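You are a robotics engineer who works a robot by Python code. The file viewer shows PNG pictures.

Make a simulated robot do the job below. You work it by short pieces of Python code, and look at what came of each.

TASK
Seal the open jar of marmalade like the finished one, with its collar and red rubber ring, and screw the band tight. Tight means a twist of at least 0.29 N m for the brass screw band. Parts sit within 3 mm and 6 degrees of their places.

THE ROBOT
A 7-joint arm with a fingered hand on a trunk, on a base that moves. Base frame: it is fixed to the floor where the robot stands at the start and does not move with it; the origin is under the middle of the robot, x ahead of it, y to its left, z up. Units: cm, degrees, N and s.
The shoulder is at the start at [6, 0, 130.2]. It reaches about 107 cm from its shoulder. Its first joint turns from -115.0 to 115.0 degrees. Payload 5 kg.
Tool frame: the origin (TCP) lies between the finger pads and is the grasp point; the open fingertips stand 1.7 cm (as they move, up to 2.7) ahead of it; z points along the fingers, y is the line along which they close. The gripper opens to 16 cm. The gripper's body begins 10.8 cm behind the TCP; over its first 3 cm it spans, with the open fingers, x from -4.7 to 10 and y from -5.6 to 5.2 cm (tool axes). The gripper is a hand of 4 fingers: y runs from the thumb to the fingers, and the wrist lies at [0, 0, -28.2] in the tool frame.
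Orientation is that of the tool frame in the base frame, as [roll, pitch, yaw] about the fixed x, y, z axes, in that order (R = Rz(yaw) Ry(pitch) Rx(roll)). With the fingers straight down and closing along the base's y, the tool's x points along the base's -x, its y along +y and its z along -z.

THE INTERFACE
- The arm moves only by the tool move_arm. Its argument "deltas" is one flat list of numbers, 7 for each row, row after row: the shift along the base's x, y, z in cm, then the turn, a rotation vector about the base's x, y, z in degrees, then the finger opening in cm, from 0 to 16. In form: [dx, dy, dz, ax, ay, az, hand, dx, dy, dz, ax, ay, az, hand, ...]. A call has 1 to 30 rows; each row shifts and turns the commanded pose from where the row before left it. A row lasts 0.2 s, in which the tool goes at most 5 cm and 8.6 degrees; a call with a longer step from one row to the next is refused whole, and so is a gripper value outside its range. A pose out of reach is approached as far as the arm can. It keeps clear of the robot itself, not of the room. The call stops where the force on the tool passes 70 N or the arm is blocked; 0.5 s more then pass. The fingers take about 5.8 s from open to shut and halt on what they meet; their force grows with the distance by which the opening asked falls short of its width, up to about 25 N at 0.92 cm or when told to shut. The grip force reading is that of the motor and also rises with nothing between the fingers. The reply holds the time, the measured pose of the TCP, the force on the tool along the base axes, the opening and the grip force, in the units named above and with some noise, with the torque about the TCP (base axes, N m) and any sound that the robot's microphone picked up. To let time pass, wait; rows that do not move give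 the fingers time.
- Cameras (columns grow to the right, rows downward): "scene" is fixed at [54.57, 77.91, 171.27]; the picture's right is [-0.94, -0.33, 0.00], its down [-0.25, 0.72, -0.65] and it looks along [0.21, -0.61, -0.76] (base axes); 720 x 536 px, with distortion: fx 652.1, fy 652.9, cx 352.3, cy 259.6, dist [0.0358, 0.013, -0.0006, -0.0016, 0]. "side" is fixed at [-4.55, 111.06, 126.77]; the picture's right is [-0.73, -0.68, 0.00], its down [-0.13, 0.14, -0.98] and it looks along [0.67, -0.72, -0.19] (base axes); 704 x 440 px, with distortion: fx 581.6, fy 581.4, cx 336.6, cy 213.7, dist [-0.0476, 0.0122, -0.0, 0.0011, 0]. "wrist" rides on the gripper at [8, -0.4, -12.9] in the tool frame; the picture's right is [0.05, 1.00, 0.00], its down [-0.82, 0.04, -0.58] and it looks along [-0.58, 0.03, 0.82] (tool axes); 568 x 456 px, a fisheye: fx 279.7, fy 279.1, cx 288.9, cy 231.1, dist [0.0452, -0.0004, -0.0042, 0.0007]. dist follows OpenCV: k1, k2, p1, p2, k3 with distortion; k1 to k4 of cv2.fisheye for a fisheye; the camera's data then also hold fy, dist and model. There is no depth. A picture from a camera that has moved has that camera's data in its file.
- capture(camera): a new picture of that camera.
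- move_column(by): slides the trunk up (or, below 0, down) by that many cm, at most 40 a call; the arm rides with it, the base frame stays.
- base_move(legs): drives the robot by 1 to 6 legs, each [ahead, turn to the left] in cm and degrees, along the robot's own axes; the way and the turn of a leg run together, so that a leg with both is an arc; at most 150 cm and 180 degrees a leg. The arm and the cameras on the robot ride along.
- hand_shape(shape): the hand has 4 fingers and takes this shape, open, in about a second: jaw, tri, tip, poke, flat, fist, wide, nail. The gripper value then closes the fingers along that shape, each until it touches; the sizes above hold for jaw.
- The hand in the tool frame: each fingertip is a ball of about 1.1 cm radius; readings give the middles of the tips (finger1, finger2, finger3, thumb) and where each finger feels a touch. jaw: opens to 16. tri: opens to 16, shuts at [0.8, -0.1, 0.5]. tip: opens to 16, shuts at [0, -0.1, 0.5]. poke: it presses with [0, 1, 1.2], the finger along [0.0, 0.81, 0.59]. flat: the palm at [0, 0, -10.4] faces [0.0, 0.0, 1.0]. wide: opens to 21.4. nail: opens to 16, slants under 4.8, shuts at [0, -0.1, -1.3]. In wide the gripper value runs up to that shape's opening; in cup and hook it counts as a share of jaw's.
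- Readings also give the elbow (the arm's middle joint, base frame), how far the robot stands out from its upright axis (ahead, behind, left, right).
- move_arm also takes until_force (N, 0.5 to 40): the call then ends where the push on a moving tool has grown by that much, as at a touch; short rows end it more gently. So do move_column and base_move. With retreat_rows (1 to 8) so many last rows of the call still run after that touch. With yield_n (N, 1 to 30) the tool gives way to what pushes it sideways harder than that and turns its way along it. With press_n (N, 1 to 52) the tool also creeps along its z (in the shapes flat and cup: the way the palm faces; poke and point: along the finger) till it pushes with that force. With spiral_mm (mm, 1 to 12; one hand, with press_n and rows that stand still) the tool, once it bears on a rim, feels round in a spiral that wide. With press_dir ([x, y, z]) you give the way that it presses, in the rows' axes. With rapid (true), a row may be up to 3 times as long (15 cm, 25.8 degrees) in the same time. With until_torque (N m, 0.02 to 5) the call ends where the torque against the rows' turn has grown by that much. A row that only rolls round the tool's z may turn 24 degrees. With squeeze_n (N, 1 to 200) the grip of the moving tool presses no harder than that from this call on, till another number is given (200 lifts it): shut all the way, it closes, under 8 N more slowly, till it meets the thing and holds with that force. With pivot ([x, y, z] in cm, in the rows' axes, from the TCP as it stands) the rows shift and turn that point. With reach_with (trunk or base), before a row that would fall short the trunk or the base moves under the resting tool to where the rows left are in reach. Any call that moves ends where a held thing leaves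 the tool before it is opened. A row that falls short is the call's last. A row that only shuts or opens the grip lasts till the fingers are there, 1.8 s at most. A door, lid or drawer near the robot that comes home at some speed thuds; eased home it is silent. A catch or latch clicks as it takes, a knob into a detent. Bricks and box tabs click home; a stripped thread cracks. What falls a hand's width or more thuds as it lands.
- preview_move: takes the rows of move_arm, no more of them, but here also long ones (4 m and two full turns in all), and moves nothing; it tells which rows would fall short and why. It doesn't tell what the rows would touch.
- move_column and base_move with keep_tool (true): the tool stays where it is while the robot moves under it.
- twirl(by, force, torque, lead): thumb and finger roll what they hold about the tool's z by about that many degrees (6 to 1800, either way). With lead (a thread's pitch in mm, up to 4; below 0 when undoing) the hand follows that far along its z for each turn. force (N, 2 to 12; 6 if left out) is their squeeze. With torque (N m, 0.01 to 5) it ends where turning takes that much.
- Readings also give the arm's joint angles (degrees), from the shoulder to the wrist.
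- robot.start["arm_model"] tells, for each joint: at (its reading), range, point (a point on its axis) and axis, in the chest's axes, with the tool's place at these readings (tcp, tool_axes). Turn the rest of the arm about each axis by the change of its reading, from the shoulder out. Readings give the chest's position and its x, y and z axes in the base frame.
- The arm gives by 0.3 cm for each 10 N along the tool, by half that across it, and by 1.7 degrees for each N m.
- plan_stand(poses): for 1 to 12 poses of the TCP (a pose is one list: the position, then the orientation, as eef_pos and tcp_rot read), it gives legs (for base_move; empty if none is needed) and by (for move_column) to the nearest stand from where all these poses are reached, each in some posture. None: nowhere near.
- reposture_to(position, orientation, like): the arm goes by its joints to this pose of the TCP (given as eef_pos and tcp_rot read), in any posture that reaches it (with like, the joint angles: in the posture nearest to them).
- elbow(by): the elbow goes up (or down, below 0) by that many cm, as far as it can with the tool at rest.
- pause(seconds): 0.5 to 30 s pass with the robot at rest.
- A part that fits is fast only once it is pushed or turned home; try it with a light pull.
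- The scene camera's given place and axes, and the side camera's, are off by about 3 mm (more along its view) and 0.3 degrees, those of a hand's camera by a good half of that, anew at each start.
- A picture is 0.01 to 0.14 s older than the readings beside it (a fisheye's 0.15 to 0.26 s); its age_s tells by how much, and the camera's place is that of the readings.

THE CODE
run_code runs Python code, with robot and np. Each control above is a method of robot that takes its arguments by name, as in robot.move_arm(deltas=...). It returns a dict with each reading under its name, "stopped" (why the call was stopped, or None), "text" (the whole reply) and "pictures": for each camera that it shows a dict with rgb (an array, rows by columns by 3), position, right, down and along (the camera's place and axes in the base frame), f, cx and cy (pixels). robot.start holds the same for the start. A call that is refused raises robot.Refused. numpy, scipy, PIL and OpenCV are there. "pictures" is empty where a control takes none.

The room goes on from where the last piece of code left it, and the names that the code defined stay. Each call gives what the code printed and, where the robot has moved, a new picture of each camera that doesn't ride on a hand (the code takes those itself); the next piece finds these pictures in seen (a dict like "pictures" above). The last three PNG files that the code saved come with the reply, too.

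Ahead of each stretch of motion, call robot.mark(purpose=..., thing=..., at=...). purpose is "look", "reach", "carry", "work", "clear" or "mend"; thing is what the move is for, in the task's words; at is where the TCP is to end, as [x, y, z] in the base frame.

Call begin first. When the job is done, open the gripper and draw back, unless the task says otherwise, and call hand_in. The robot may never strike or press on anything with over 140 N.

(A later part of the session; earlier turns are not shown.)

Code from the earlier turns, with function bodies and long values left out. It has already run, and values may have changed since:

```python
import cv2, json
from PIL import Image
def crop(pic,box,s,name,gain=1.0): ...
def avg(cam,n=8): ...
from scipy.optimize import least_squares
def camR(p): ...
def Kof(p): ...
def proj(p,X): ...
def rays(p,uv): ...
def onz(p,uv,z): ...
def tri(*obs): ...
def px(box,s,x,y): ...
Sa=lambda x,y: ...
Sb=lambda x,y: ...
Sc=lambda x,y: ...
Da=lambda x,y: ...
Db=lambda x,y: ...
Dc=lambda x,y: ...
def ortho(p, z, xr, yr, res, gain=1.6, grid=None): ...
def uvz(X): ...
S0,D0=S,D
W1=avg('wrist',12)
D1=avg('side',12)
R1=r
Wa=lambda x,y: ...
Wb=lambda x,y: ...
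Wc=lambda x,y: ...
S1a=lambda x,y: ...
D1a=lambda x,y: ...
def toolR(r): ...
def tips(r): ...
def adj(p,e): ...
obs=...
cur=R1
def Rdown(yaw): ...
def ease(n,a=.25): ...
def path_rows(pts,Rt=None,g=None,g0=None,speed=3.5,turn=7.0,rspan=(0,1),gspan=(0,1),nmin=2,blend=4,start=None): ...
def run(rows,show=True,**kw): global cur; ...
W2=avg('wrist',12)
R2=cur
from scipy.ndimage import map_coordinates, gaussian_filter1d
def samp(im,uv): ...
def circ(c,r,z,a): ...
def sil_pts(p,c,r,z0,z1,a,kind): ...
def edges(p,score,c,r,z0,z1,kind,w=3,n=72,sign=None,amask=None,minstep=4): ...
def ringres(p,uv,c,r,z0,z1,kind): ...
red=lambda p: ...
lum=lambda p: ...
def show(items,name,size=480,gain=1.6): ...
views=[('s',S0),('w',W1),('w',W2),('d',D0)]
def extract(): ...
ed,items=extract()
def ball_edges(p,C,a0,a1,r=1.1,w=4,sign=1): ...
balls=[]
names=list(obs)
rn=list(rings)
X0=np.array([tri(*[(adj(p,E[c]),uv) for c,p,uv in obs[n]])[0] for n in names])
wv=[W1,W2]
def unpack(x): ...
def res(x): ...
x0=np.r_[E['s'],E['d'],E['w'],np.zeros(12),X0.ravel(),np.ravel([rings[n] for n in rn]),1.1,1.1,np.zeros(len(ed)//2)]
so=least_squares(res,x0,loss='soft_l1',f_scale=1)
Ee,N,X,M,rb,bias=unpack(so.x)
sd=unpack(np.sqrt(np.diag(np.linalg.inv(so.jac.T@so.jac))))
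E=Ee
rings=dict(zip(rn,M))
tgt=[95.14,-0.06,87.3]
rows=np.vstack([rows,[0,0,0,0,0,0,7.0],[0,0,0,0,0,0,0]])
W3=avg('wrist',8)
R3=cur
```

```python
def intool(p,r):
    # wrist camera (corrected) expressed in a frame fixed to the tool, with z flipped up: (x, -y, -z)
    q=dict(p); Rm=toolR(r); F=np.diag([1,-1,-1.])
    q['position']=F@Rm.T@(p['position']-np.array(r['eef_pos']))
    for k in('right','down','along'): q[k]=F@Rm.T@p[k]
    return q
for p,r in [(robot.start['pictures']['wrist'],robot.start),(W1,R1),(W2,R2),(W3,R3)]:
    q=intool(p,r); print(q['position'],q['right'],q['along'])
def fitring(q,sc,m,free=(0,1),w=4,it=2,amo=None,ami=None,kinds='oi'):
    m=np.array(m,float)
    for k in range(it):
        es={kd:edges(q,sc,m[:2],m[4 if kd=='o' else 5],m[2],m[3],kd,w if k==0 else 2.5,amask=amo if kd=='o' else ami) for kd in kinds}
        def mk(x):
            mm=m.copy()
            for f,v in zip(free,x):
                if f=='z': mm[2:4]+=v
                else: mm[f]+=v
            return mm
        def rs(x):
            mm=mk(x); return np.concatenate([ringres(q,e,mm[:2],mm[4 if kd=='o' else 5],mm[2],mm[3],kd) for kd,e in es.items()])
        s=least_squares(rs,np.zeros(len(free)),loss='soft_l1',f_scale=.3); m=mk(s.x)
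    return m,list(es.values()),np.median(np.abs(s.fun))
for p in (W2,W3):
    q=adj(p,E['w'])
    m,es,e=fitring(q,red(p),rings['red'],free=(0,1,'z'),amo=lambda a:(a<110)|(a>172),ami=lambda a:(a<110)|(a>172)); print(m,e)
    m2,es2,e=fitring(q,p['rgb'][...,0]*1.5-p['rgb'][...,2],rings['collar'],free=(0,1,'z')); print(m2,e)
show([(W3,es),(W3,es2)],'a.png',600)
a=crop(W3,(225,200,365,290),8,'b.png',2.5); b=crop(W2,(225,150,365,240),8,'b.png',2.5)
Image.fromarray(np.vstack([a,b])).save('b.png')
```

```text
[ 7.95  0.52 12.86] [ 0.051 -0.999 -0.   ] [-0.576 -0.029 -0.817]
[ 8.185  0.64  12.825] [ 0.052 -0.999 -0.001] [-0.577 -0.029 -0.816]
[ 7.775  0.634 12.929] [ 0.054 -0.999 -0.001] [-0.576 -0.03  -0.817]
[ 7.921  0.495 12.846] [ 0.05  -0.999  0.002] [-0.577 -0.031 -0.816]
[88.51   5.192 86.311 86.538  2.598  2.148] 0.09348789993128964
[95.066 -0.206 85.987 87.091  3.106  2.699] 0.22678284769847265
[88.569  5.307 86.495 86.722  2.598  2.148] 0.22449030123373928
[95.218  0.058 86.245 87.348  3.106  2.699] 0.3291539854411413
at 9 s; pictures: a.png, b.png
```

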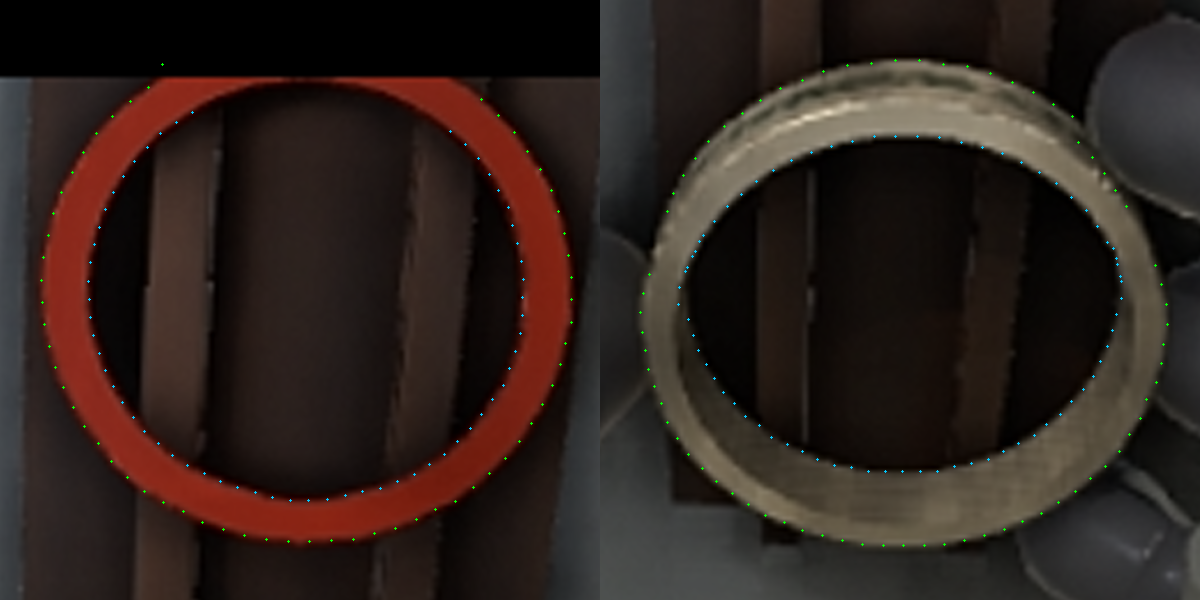

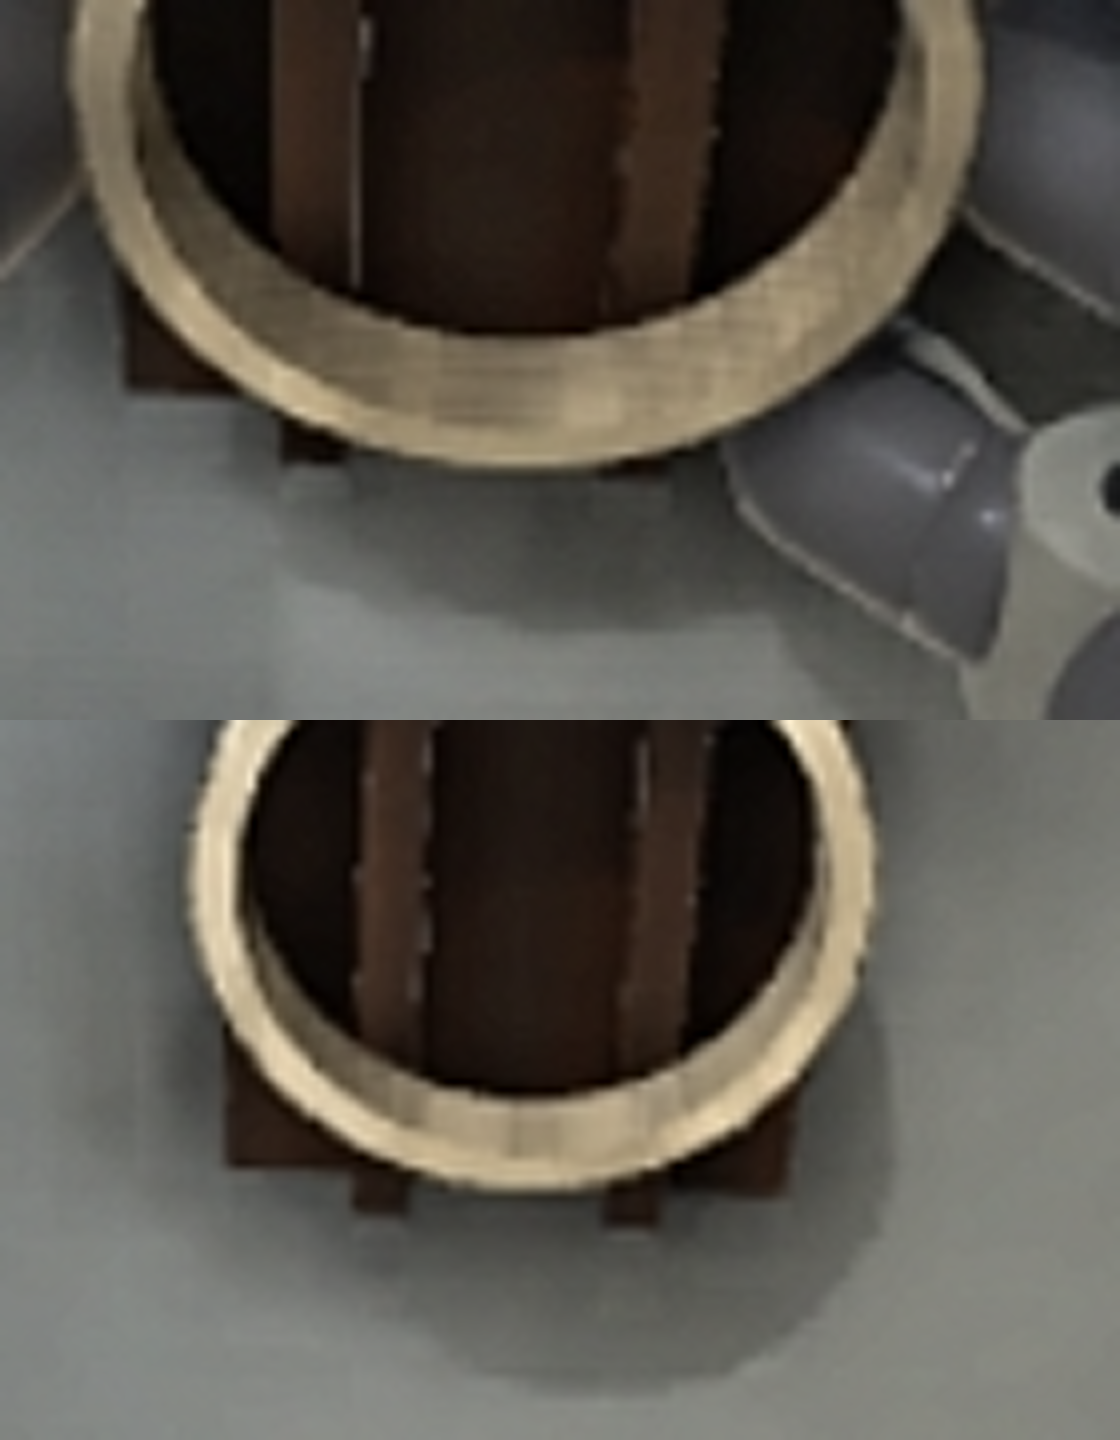

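```python
robot.mark(purpose='carry',thing='collar',at=[79.8,12.35,98])
rows=path_rows([[95.19,-0.07,94],[86,7.3,100.3],[79.8,12.35,100.3],[79.8,12.35,98]],Rdown(141),g=0,speed=3,blend=4)
run(rows)
W4=avg('wrist',8); S4=avg('scene',10); D4=avg('side',10); R4=cur
crop(W4,(0,0,568,456),2,'a.png',1.4)
a=crop(S4,(300,190,380,270),8,'b.png',1.8); b=crop(D4,(320,205,400,285),8,'b.png',1.8); Image.fromarray(np.hstack([a,b])).save('b.png')
crop(W4,(215,130,365,270),7,'c.png',1.6)
print(intool(W4,R4)['position'])
```

```text
12 rows; stopped: None
clock: 12.4
eef_pos: [79.71, 12.38, 98.11]
tcp_rot: [179.9, 0.1, 141.0]
contact_force: [-0.5, -0.1, -0.2]
ft_torque: [-0.03, -0.03, 0.0]
finger_gap: 4.85
grip_force: 6.1
shape: jaw
fingertips: [[3.05, 2.93, 0.63], [0.03, 3.92, 0.64], [-2.99, 2.66, 0.58], [0.03, -4.06, 0.44]]
touch: [[2.4, 2.34, 0.6], [0.15, 3.21, 0.59], -, [0.16, -2.8, 0.34]]
joint angles: [31.1, 32.9, -10.4, 124.1, 7.3, 27.7, -73.4]
elbow: [60.64, 16.29, 160.47]
joints allow a turn about the tool's z of: [310.0, -150.0]
chest position: [31.57, 10.7, 130.15]
[ 7.832  0.638 12.865]
at 12 s; pictures: scene, side, a.png, b.png, c.png
```

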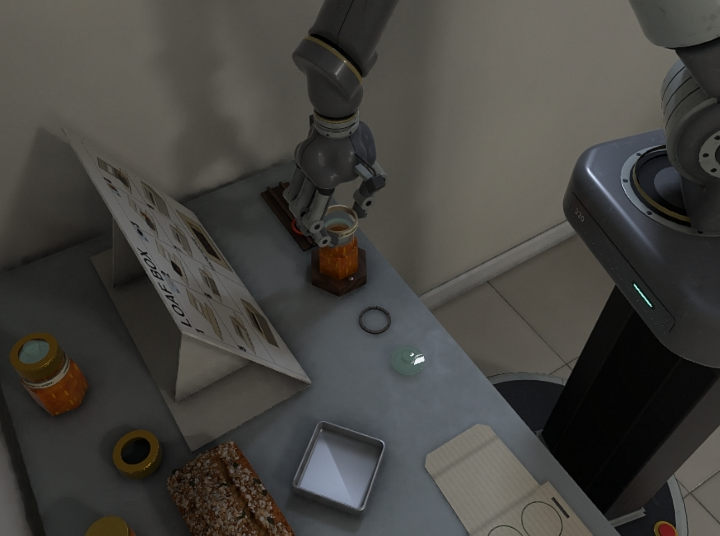

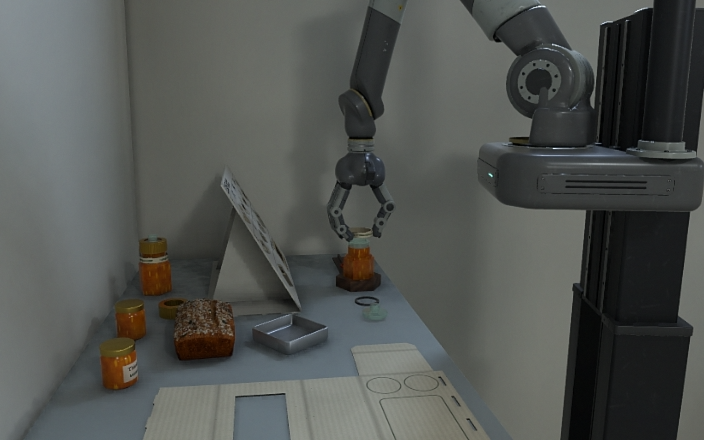

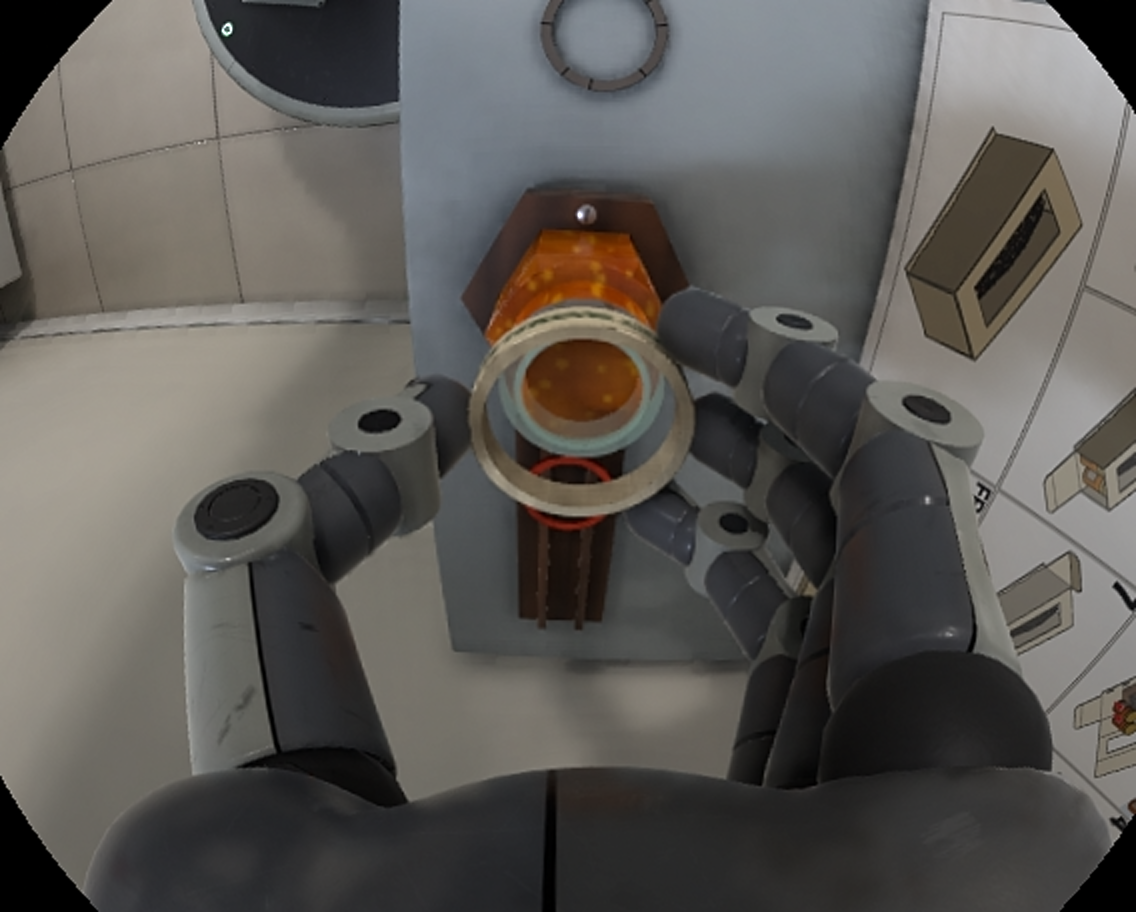

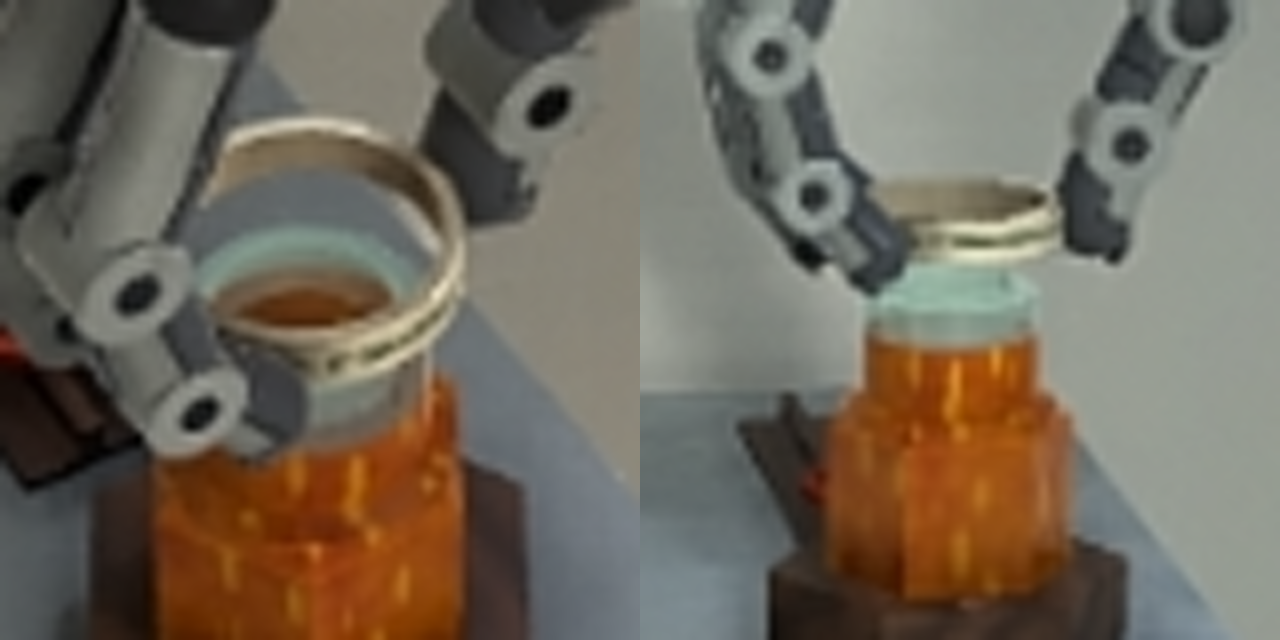

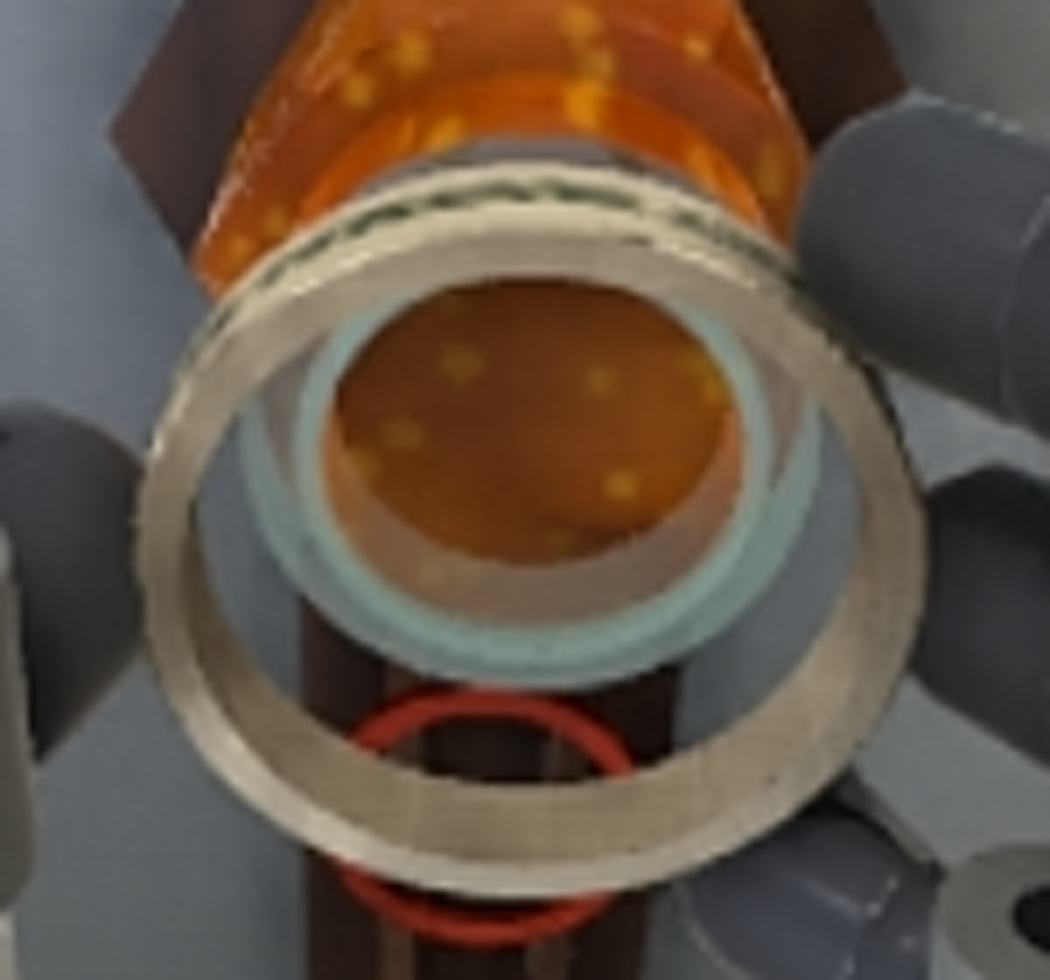

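```python
green=lambda p:p['rgb'][...,1]-.5*(p['rgb'][...,0]+p['rgb'][...,2])
cream=lambda p:p['rgb'][...,0]*1.5-p['rgb'][...,2]
def arc(*rs): return lambda a:np.any([((a-lo)%360)<=((hi-lo)%360) for lo,hi in rs],axis=0)
rings['lip']=np.array([79.77,12.35,95.3,95.7,2.0,1.78]); rings['neck']=np.array([79.77,12.35,94.3,95.3,2.5,1.78]); rings['held']=np.array([79.75,12.4,96.85,97.95,3.1,2.7])
def ex(n,c,p,sc,kind,w=2.5,am=None,sign=None,ms=1):
    m=rings[n]; return (n,c,p,kind,edges(adj(p,E[c]),sc,m[:2],m[4 if kind=='o' else 5],m[2],m[3],kind,w,amask=am,sign=sign,minstep=ms))
ed_old=list(ed)
def more():
  return [ex('lip','w',W1,-red(W1),'i'),ex('lip','w',W1,-red(W1),'o',am=arc((150,330))),
  ex('neck','w',W1,W1['rgb'][...,1],'o',am=arc((0,140))),ex('neck','w',W1,W1['rgb'][...,2],'o',am=arc((170,320))),
  ex('lip','w',W4,-red(W4),'i',4,arc((200,85))),ex('lip','w',W4,W4['rgb'][...,1],'o',3,arc((200,240),(45,90))),
  ex('neck','w',W4,W4['rgb'][...,1],'o',4,arc((230,55))),ex('neck','w',W4,W4['rgb'][...,2],'o',2,arc((115,165))),
  ex('lip','s',S0,-red(S0),'i',2),ex('neck','s',S0,S0['rgb'][...,1],'o',2,arc((220,0))),ex('neck','s',S0,S0['rgb'][...,2],'o',2,arc((50,170))),
  ex('neck','d',D0,green(D0),'o',2,arc((210,245),(15,50))),
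  ex('held','w',W4,lum(W4),'o',4,arc((100,220),(250,345),(10,30))),ex('held','w',W4,cream(W4),'i',4,arc((240,40))),ex('held','w',W4,lum(W4),'i',4,arc((120,160))),
  ex('held','s',S4,lum(S4),'o',2,arc((130,190),(230,340))),ex('held','s',S4,red(S4),'i',2,arc((230,330))),ex('held','s',S4,lum(S4),'i',2,arc((70,190))),
  ex('held','d',D4,lum(D4),'o',2,arc((200,235))),
  ex('red','w',W3,red(W3),'o',5,arc((175,105))),ex('red','w',W3,red(W3),'i',5,arc((160,120))),
  ex('red','w',W4,red(W4),'o',3,arc((100,185),(280,0))),ex('dark','w',W4,-lum(W4),'o',3,arc((210,70))),ex('dark','w',W4,-lum(W4),'i',3,arc((210,70)))]
new=more()
show([(p,[e[4] for e in new if e[2] is p and e[0] in('lip','neck','held')]) for p in (W1,W4,S0,S4)],'a.png',600)
```

```text
at 12 s; pictures: a.png
```

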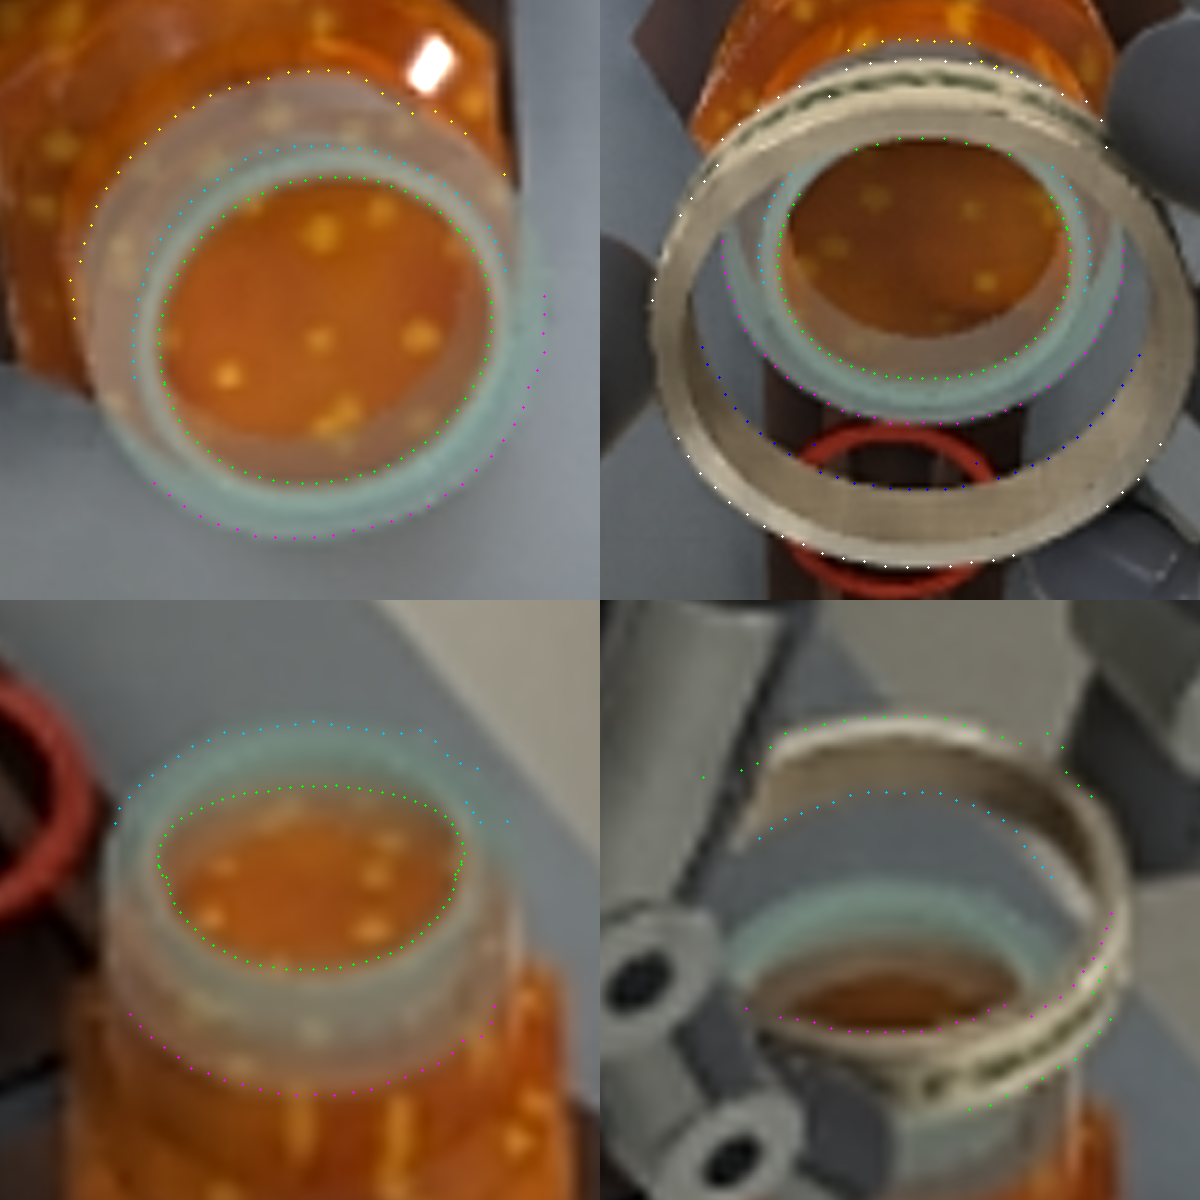

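```python
new[8]=ex('lip','s',S0,-red(S0),'i',2,arc((40,180))); new[4]=ex('lip','w',W4,-red(W4),'i',4,arc((200,250),(35,85)))
ed=ed_old+[e for e in new if len(e[4])>1]
obs.pop('lip',None);obs.pop('rack1',None)
obs['screw']=[('s',S0,Sc(892,976)),('w',W4,px((0,0),2,586,214))]
obs['board1']=[('w',W2,px((225,150),8,226,1167-720)),('w',W3,px((225,200),8,124,392)),('w',W1,Wa(52,328)),('w',W4,px((0,0),2,519,618))]
obs['board2']=[('w',W2,px((225,150),8,787,1199-720)),('s',S0,Sc(72,210)),('w',W4,px((0,0),2,603,622))]
obs['rail1']=[('w',W2,px((225,150),8,380,1217-720)),('w',W3,px((225,200),8,313,466)),('w',W1,Wa(67,438))]
names=list(obs); rn=list(rings); wv=[W1,W2,W3,W4]
def unpack(x):
    Ee={'s':x[:6],'d':x[6:12],'w':x[12:18]};k=18
    N=x[k:k+6*len(wv)].reshape(-1,6);k+=N.size
    X=x[k:k+3*len(names)].reshape(-1,3);k+=X.size
    M=x[k:k+6*len(rn)].reshape(-1,6);k+=M.size
    return Ee,N,X,M
def res(x):
    Ee,N,X,M=unpack(x); m_=dict(zip(rn,M)); cache={}
    def cam(c,p):
        if id(p) not in cache: cache[id(p)]=adj(p,Ee[c]+sum((N[i] for i,w in enumerate(wv) if w is p),np.zeros(6)))
        return cache[id(p)]
    o=[x[:6]/[.3,.3,.5,.3,.3,.3],x[6:12]/[.3,.3,.5,.3,.3,.3],x[12:18]/.17,(N/[.06,.06,.06,.1,.1,.1]).ravel()]
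    for n,Xi in zip(names,X):
        for c,p,uv in obs[n]: o.append((proj(cam(c,p),Xi)[0]-uv)/.5)
    o.append(((proj(adj(D1,Ee['d']),tips(R1)[:3])-[D1a(1067,297),D1a(958,295),D1a(851,294)])/.7).ravel())
    for j,(n,c,p,kind,e) in enumerate(ed):
        m=m_[n]; o.append(ringres(cam(c,p),e,m[:2],m[4] if kind=='o' else m[5],m[2],m[3],kind)/.8)
    o+=[(m_['lip'][:3]-m_['neck'][[0,1,3]])/.005,(m_['held'][4:]-m_['collar'][4:])/.01,(m_['red'][4:]-m_['dark'][4:])/.02]
    for p,C,e,i in balls:
        q=adj(p,Ee['w']); d=rays(q,e); o.append((np.linalg.norm(np.cross(d,C-q['position']),axis=1)-1.1)/.5)
    return np.concatenate(o)
X0=np.array([tri(*[(adj(p,E[c]),uv) for c,p,uv in obs[n]])[0] for n in names])
x0=np.r_[E['s'],E['d'],E['w'],np.zeros(6*len(wv)),X0.ravel(),np.ravel([rings[n] for n in rn])]
so=least_squares(res,x0,loss='soft_l1',f_scale=1,max_nfev=25)
Ee,N,X,M=unpack(so.x); sd=unpack(np.sqrt(np.diag(np.linalg.pinv(so.jac.T@so.jac))))
print(Ee,N,sep='\n'); print(dict(zip(names,X)))
for n,m,s in zip(rn,M,sd[3]): print(n,m,s)
E=Ee; rings=dict(zip(rn,M))
def tcp_from_cam(p):
    q=intool(robot.start['pictures']['wrist'],robot.start); A=camR(p).T@camR(q); return p['position']-A@np.array([7.97,.44,12.87])
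for p,r in [(robot.start['pictures']['wrist'],robot.start),(W1,R1),(W2,R2),(W3,R3),(W4,R4)]: print(tcp_from_cam(p),r['eef_pos'])
```

```text
code17:34: RuntimeWarning: invalid value encountered in sqrt
  Ee,N,X,M=unpack(so.x); sd=unpack(np.sqrt(np.diag(np.linalg.pinv(so.jac.T@so.jac))))
{'s': array([-0.02 ,  0.005,  0.003,  0.266, -0.087, -0.316]), 'd': array([ 0.056, -0.036, -0.038,  0.019, -0.123, -0.037]), 'w': array([ 0.145, -0.176, -0.041,  0.249, -0.015,  0.072])}
[[-0.011 -0.001 -0.014  0.004 -0.047  0.03 ]
 [ 0.063  0.017 -0.134  0.053 -0.04  -0.09 ]
 [-0.049 -0.01   0.026  0.001  0.017  0.023]
 [ 0.016 -0.03   0.07  -0.006  0.077  0.053]]
{'lid': array([63.85 , 25.975, 85.964]), 'hold2': array([77.964, 17.294, 84.979]), 'band': array([94.374, 52.174, 87.443]), 'screw': array([76.799, 14.851, 87.331]), 'board1': array([96.34 , -4.949, 85.584]), 'board2': array([100.223,  -0.375,  85.478]), 'rail1': array([97.455, -3.722, 86.3  ])}
red [88.577  5.242 86.504 86.734  2.575  2.144] [0.064 0.059 0.094 0.094 0.01  0.008]
collar [95.051 -0.074 86.362 87.469  3.083  2.683] [0.074 0.065 0.105 0.103 0.013 0.012]
dark [71.012 19.977 84.985 85.24   2.62   2.117] [0.074 0.075 0.093 0.092 0.011 0.01 ]
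lip [79.837 12.374 95.506 95.802  2.087  1.865] [0.058 0.058 0.082 0.084 0.011 0.011]
neck [79.837 12.374 94.309 95.506  2.552 -1.156] [0.058 0.058 0.088 0.082 0.015   nan]
held [79.696 12.432 97.019 98.094  3.076  2.677] [0.065 0.062 0.089 0.088 0.016 0.015]
[ 38.88 -33.9  104.74] [38.86, -33.82, 104.75]
[ 83.037   7.432 104.649] [83.08, 7.72, 104.69]
[95.045 -0.529 93.02 ] [95.02, -0.27, 92.97]
[95.224 -0.133 87.368] [95.19, -0.07, 87.38]
[79.71  12.202 98.091] [79.71, 12.38, 98.11]
at 12 s; pictures: none, as the robot has not moved
```

```python
robot.mark(purpose='carry',thing='collar',at=[79.87,12.32,93.7])
rows=[[.14,-.06,-.4,0,0,0,0]]+[[0,0,-.4,0,0,0,0]]*8+[[0,0,-.25,0,0,0,0]]*2+[[0,0,-.15,0,0,0,0]]*4
run(rows,until_force=2.5)
W5=avg('wrist',6); S5=avg('scene',8); D5=avg('side',8); R5=cur
def trio(Wp,Sp,Dp):
    crop(Wp,(190,110,390,290),5,'a.png',1.6)
    a=crop(Sp,(300,195,380,275),8,'b.png',1.8); b=crop(Dp,(320,210,400,290),8,'b.png',1.8); Image.fromarray(np.hstack([a,b])).save('b.png')
trio(W5,S5,D5); print(tcp_from_cam(W5))
```

```text
15 rows; stopped: stopped in row 15: the force on the tool changed by as much as was asked; the commanded pose now lies on the row's line, as far along as the tool got
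clock: 16.1
eef_pos: [79.79, 12.23, 93.25]
tcp_rot: [179.9, 0.1, 141.0]
contact_force: [-0.3, 0.1, 0.1]
ft_torque: [0.01, 0.0, -0.02]
finger_gap: 4.92
grip_force: 6.1
shape: jaw
fingertips: [[3.05, 2.93, 0.63], [0.03, 3.92, 0.64], [-2.99, 2.66, 0.58], [0.03, -4.06, 0.44]]
touch: [[2.37, 2.34, 0.56], [0.19, 3.2, 0.63], -, [0.2, -2.88, 0.39]]
joint angles: [33.6, 39.4, -7.6, 122.7, 10.2, 21.5, -73.1]
elbow: [63.89, 15.69, 157.43]
joints allow a turn about the tool's z of: [310.0, -160.0]
chest position: [31.59, 10.71, 130.14]
stopped in row 15: the force on the tool changed by as much as was asked; the commanded pose now lies on the row's line, as far along as the tool got
[79.901 12.118 93.402]
at 16 s; pictures: scene, side, a.png, b.png
```

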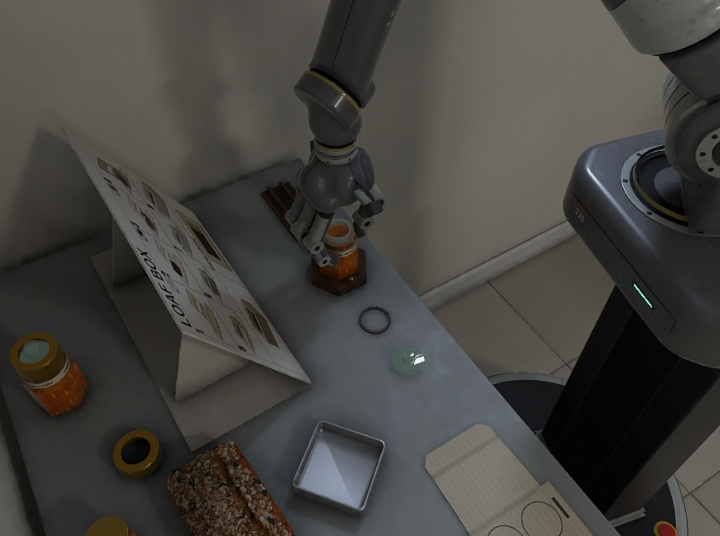

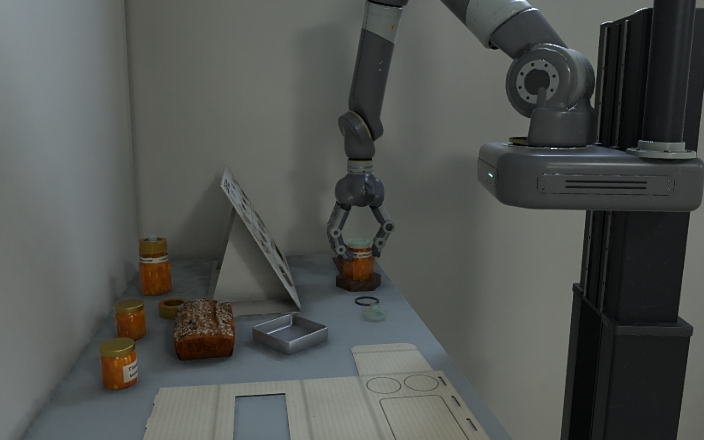

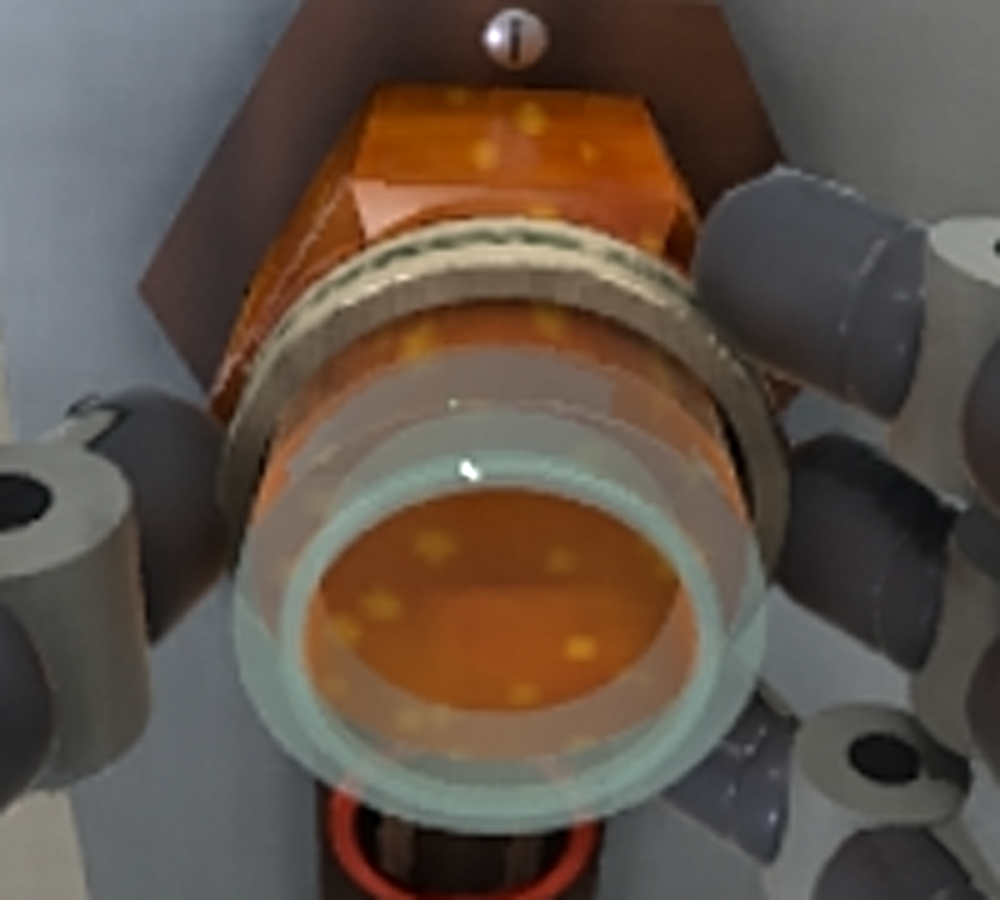

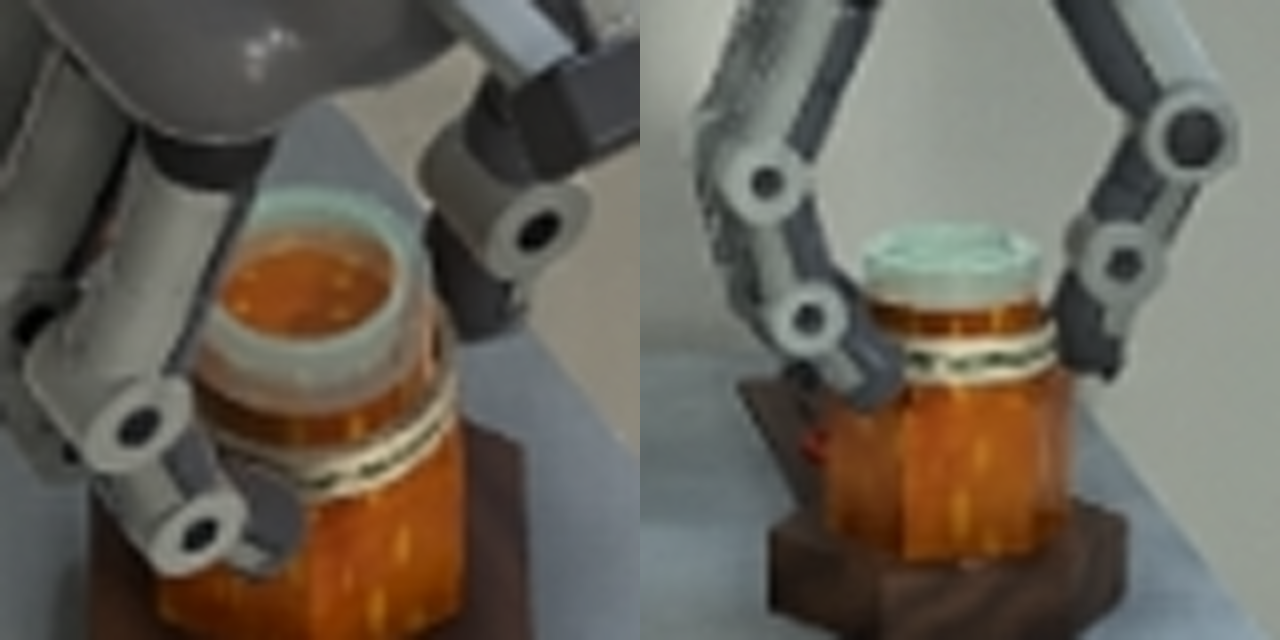

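```python
robot.mark(purpose='clear',thing='collar',at=[79.85,12.3,93.3])
run([[0,0,0,0,0,0,7.4]],show=False); print(cur['fingertips'],cur['eef_pos'],cur.get('touch'))
tgt=[88.56,5.36,87.3]
robot.mark(purpose='reach',thing='red rubber ring',at=tgt)
rows=path_rows([[79.85,12.3,100.5],[88.56,5.36,100.5],tgt],Rdown(141),g=6.5,g0=7.4,gspan=(.4,.7),speed=2.6,blend=2.8)
print(np.array(cur['eef_pos'])+np.cumsum(rows[:,:3],0))
run(rows)
W6=avg('wrist',6); S6=avg('scene',8); D6=avg('side',8); R6=cur
trio(W6,S6,D6); print(tcp_from_cam(W6))
q=adj(W6,E['w']); print(fitring(q,red(W6),rings['red'],free=(0,1,'z'))[::2])
def wtool(p):
    # corrected wrist camera in the tool-fixed frame (x, -y, -z)
    q=intool(robot.start['pictures']['wrist'],robot.start); q['position']=np.array([7.97,.44,12.87]); q['rgb']=p['rgb']; return adj(q,E['w'])
print(fitring(wtool(W6),red(W6),[0,0,-.85,-.55,2.58,2.14],free=(0,1,'z'))[::2])
```

```text
[[2.98, 4.65, 0.55], [-0.01, 4.85, 0.67], [-2.96, 4.65, 0.62], [-0.05, -4.79, 0.4]] [79.79, 12.24, 93.23] None
[[ 79.796  12.246  93.983]
 [ 79.808  12.258  95.47 ]
 [ 79.827  12.277  97.692]
 [ 80.569  11.72   99.985]
 [ 82.502  10.187 100.5  ]
 [ 84.512   8.585 100.5  ]
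 [ 86.523   6.983 100.491]
 [ 88.248   5.608  99.407]
 [ 88.56    5.36   96.904]
 [ 88.56    5.36   94.333]
 [ 88.56    5.36   91.762]
 [ 88.56    5.36   89.54 ]
 [ 88.56    5.36   88.053]
 [ 88.56    5.36   87.3  ]]
14 rows; stopped: None
clock: 20.6
eef_pos: [88.63, 5.37, 87.48]
tcp_rot: [179.9, -0.1, 141.0]
contact_force: [0.1, 0.7, 0.7]
ft_torque: [0.0, 0.01, 0.0]
finger_gap: 6.48
grip_force: 0.0
shape: jaw
fingertips: [[2.98, 4.41, 0.62], [0.04, 4.4, 0.75], [-3.03, 4.31, 0.62], [-0.05, -4.49, 0.33]]
joint angles: [41.9, 53.9, -6.8, 102.4, 6.3, 28.4, -78.8]
elbow: [69.59, 11.7, 149.85]
joints allow a turn about the tool's z of: [310.0, -140.0]
chest position: [31.6, 10.71, 130.15]
[88.568  5.322 87.391]
(array([88.465,  5.291, 86.477, 86.708,  2.575,  2.144]), np.float64(0.2923513929065813))
(array([ 0.057,  0.087, -0.979, -0.679,  2.58 ,  2.14 ]), np.float64(0.3185946149428981))
at 21 s; pictures: scene, side, a.png, b.png
```

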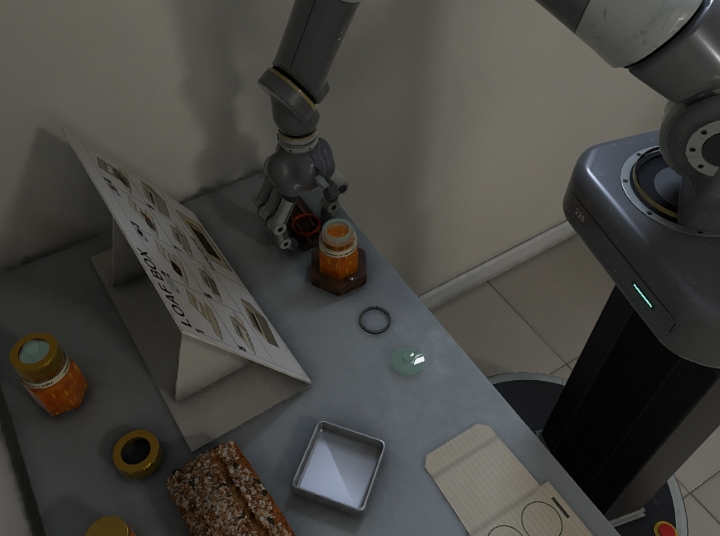

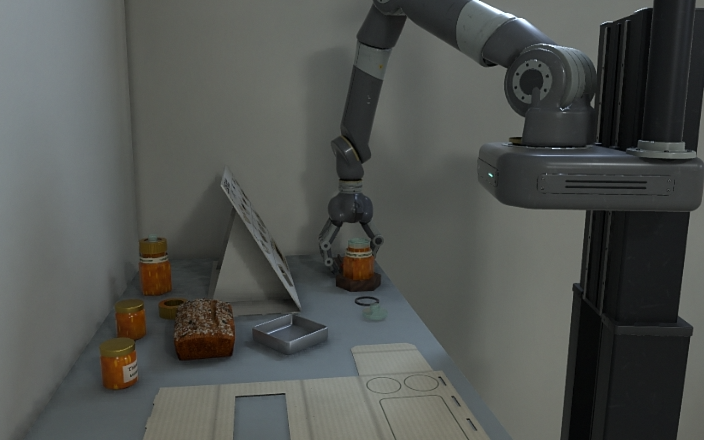

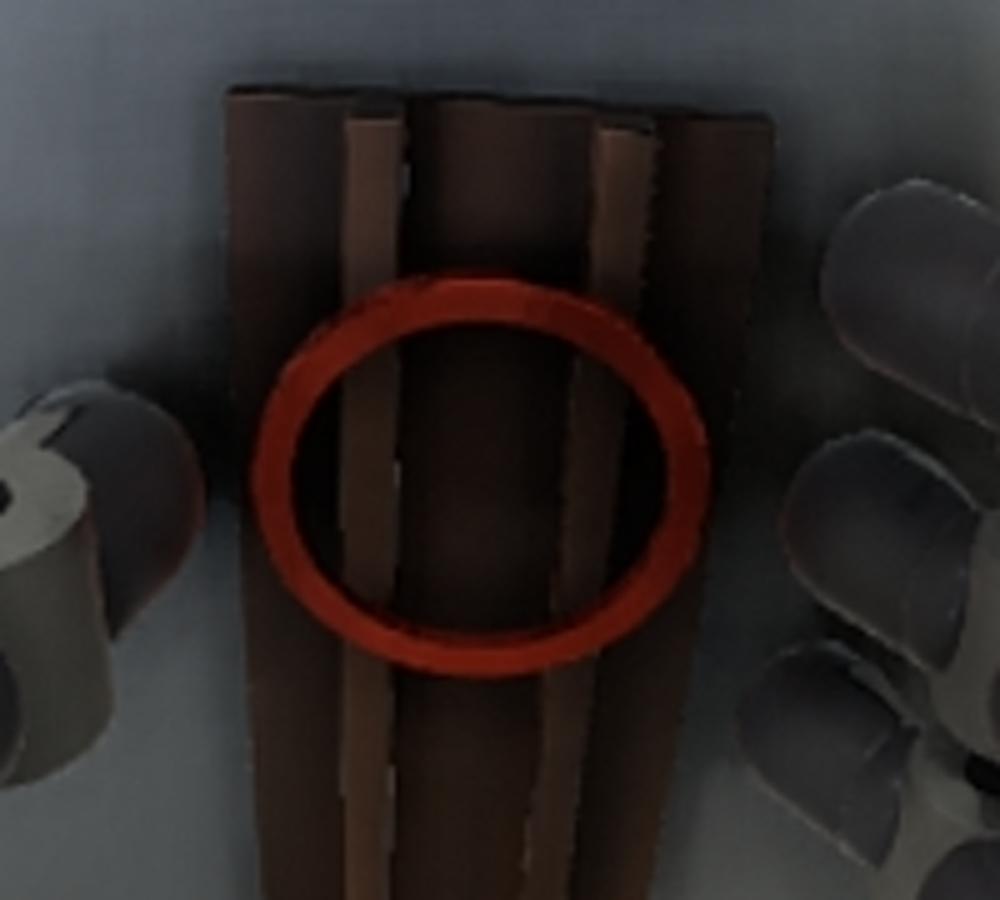

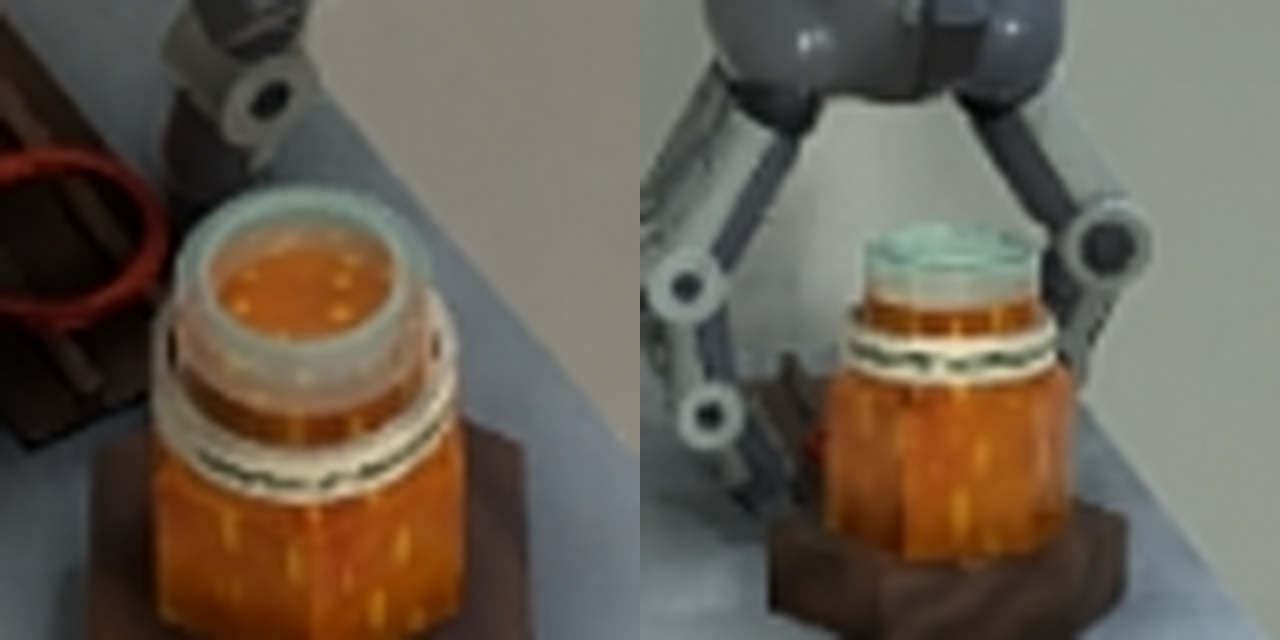

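```python
run([[0,0,-.15,0,0,0,6.0],[0,0,0,0,0,0,4.6],[0,0,0,0,0,0,4.6]],squeeze_n=5)
W7=avg('wrist',6); R7=cur
crop(W7,(190,110,390,290),5,'a.png',2.0); print(tcp_from_cam(W7))
print(fitring(wtool(W7),red(W7),[0,0,-.85,-.55,2.58,2.14],free=(0,1,'z'))[::2])
```

```text
3 rows; stopped: None
clock: 22.1
eef_pos: [88.6, 5.42, 87.33]
tcp_rot: [179.9, -0.1, 141.0]
contact_force: [0.7, 0.5, -0.2]
mean force: [-0.28, 0.33, 0.07]
ft_torque: [0.03, -0.02, -0.01]
finger_gap: 4.67
grip_force: 3.9
shape: jaw
fingertips: [[3.07, 3.32, 0.65], [0.03, 3.61, 0.69], [-3.04, 3.24, 0.6], [0.0, -3.59, 0.31]]
touch: [-, [-0.01, 2.66, 0.64], -, [-0.01, -2.48, 0.53]]
joint angles: [42.0, 54.0, -6.7, 102.4, 6.4, 28.3, -78.8]
elbow: [70.14, 11.1, 149.74]
joints allow a turn about the tool's z of: [310.0, -140.0]
chest position: [31.6, 10.71, 130.15]
[88.514  5.195 87.333]
(array([ 0.037, -0.148, -0.832, -0.532,  2.58 ,  2.14 ]), np.float64(0.30663426521250514))
at 22 s; pictures: scene, side, a.png
```

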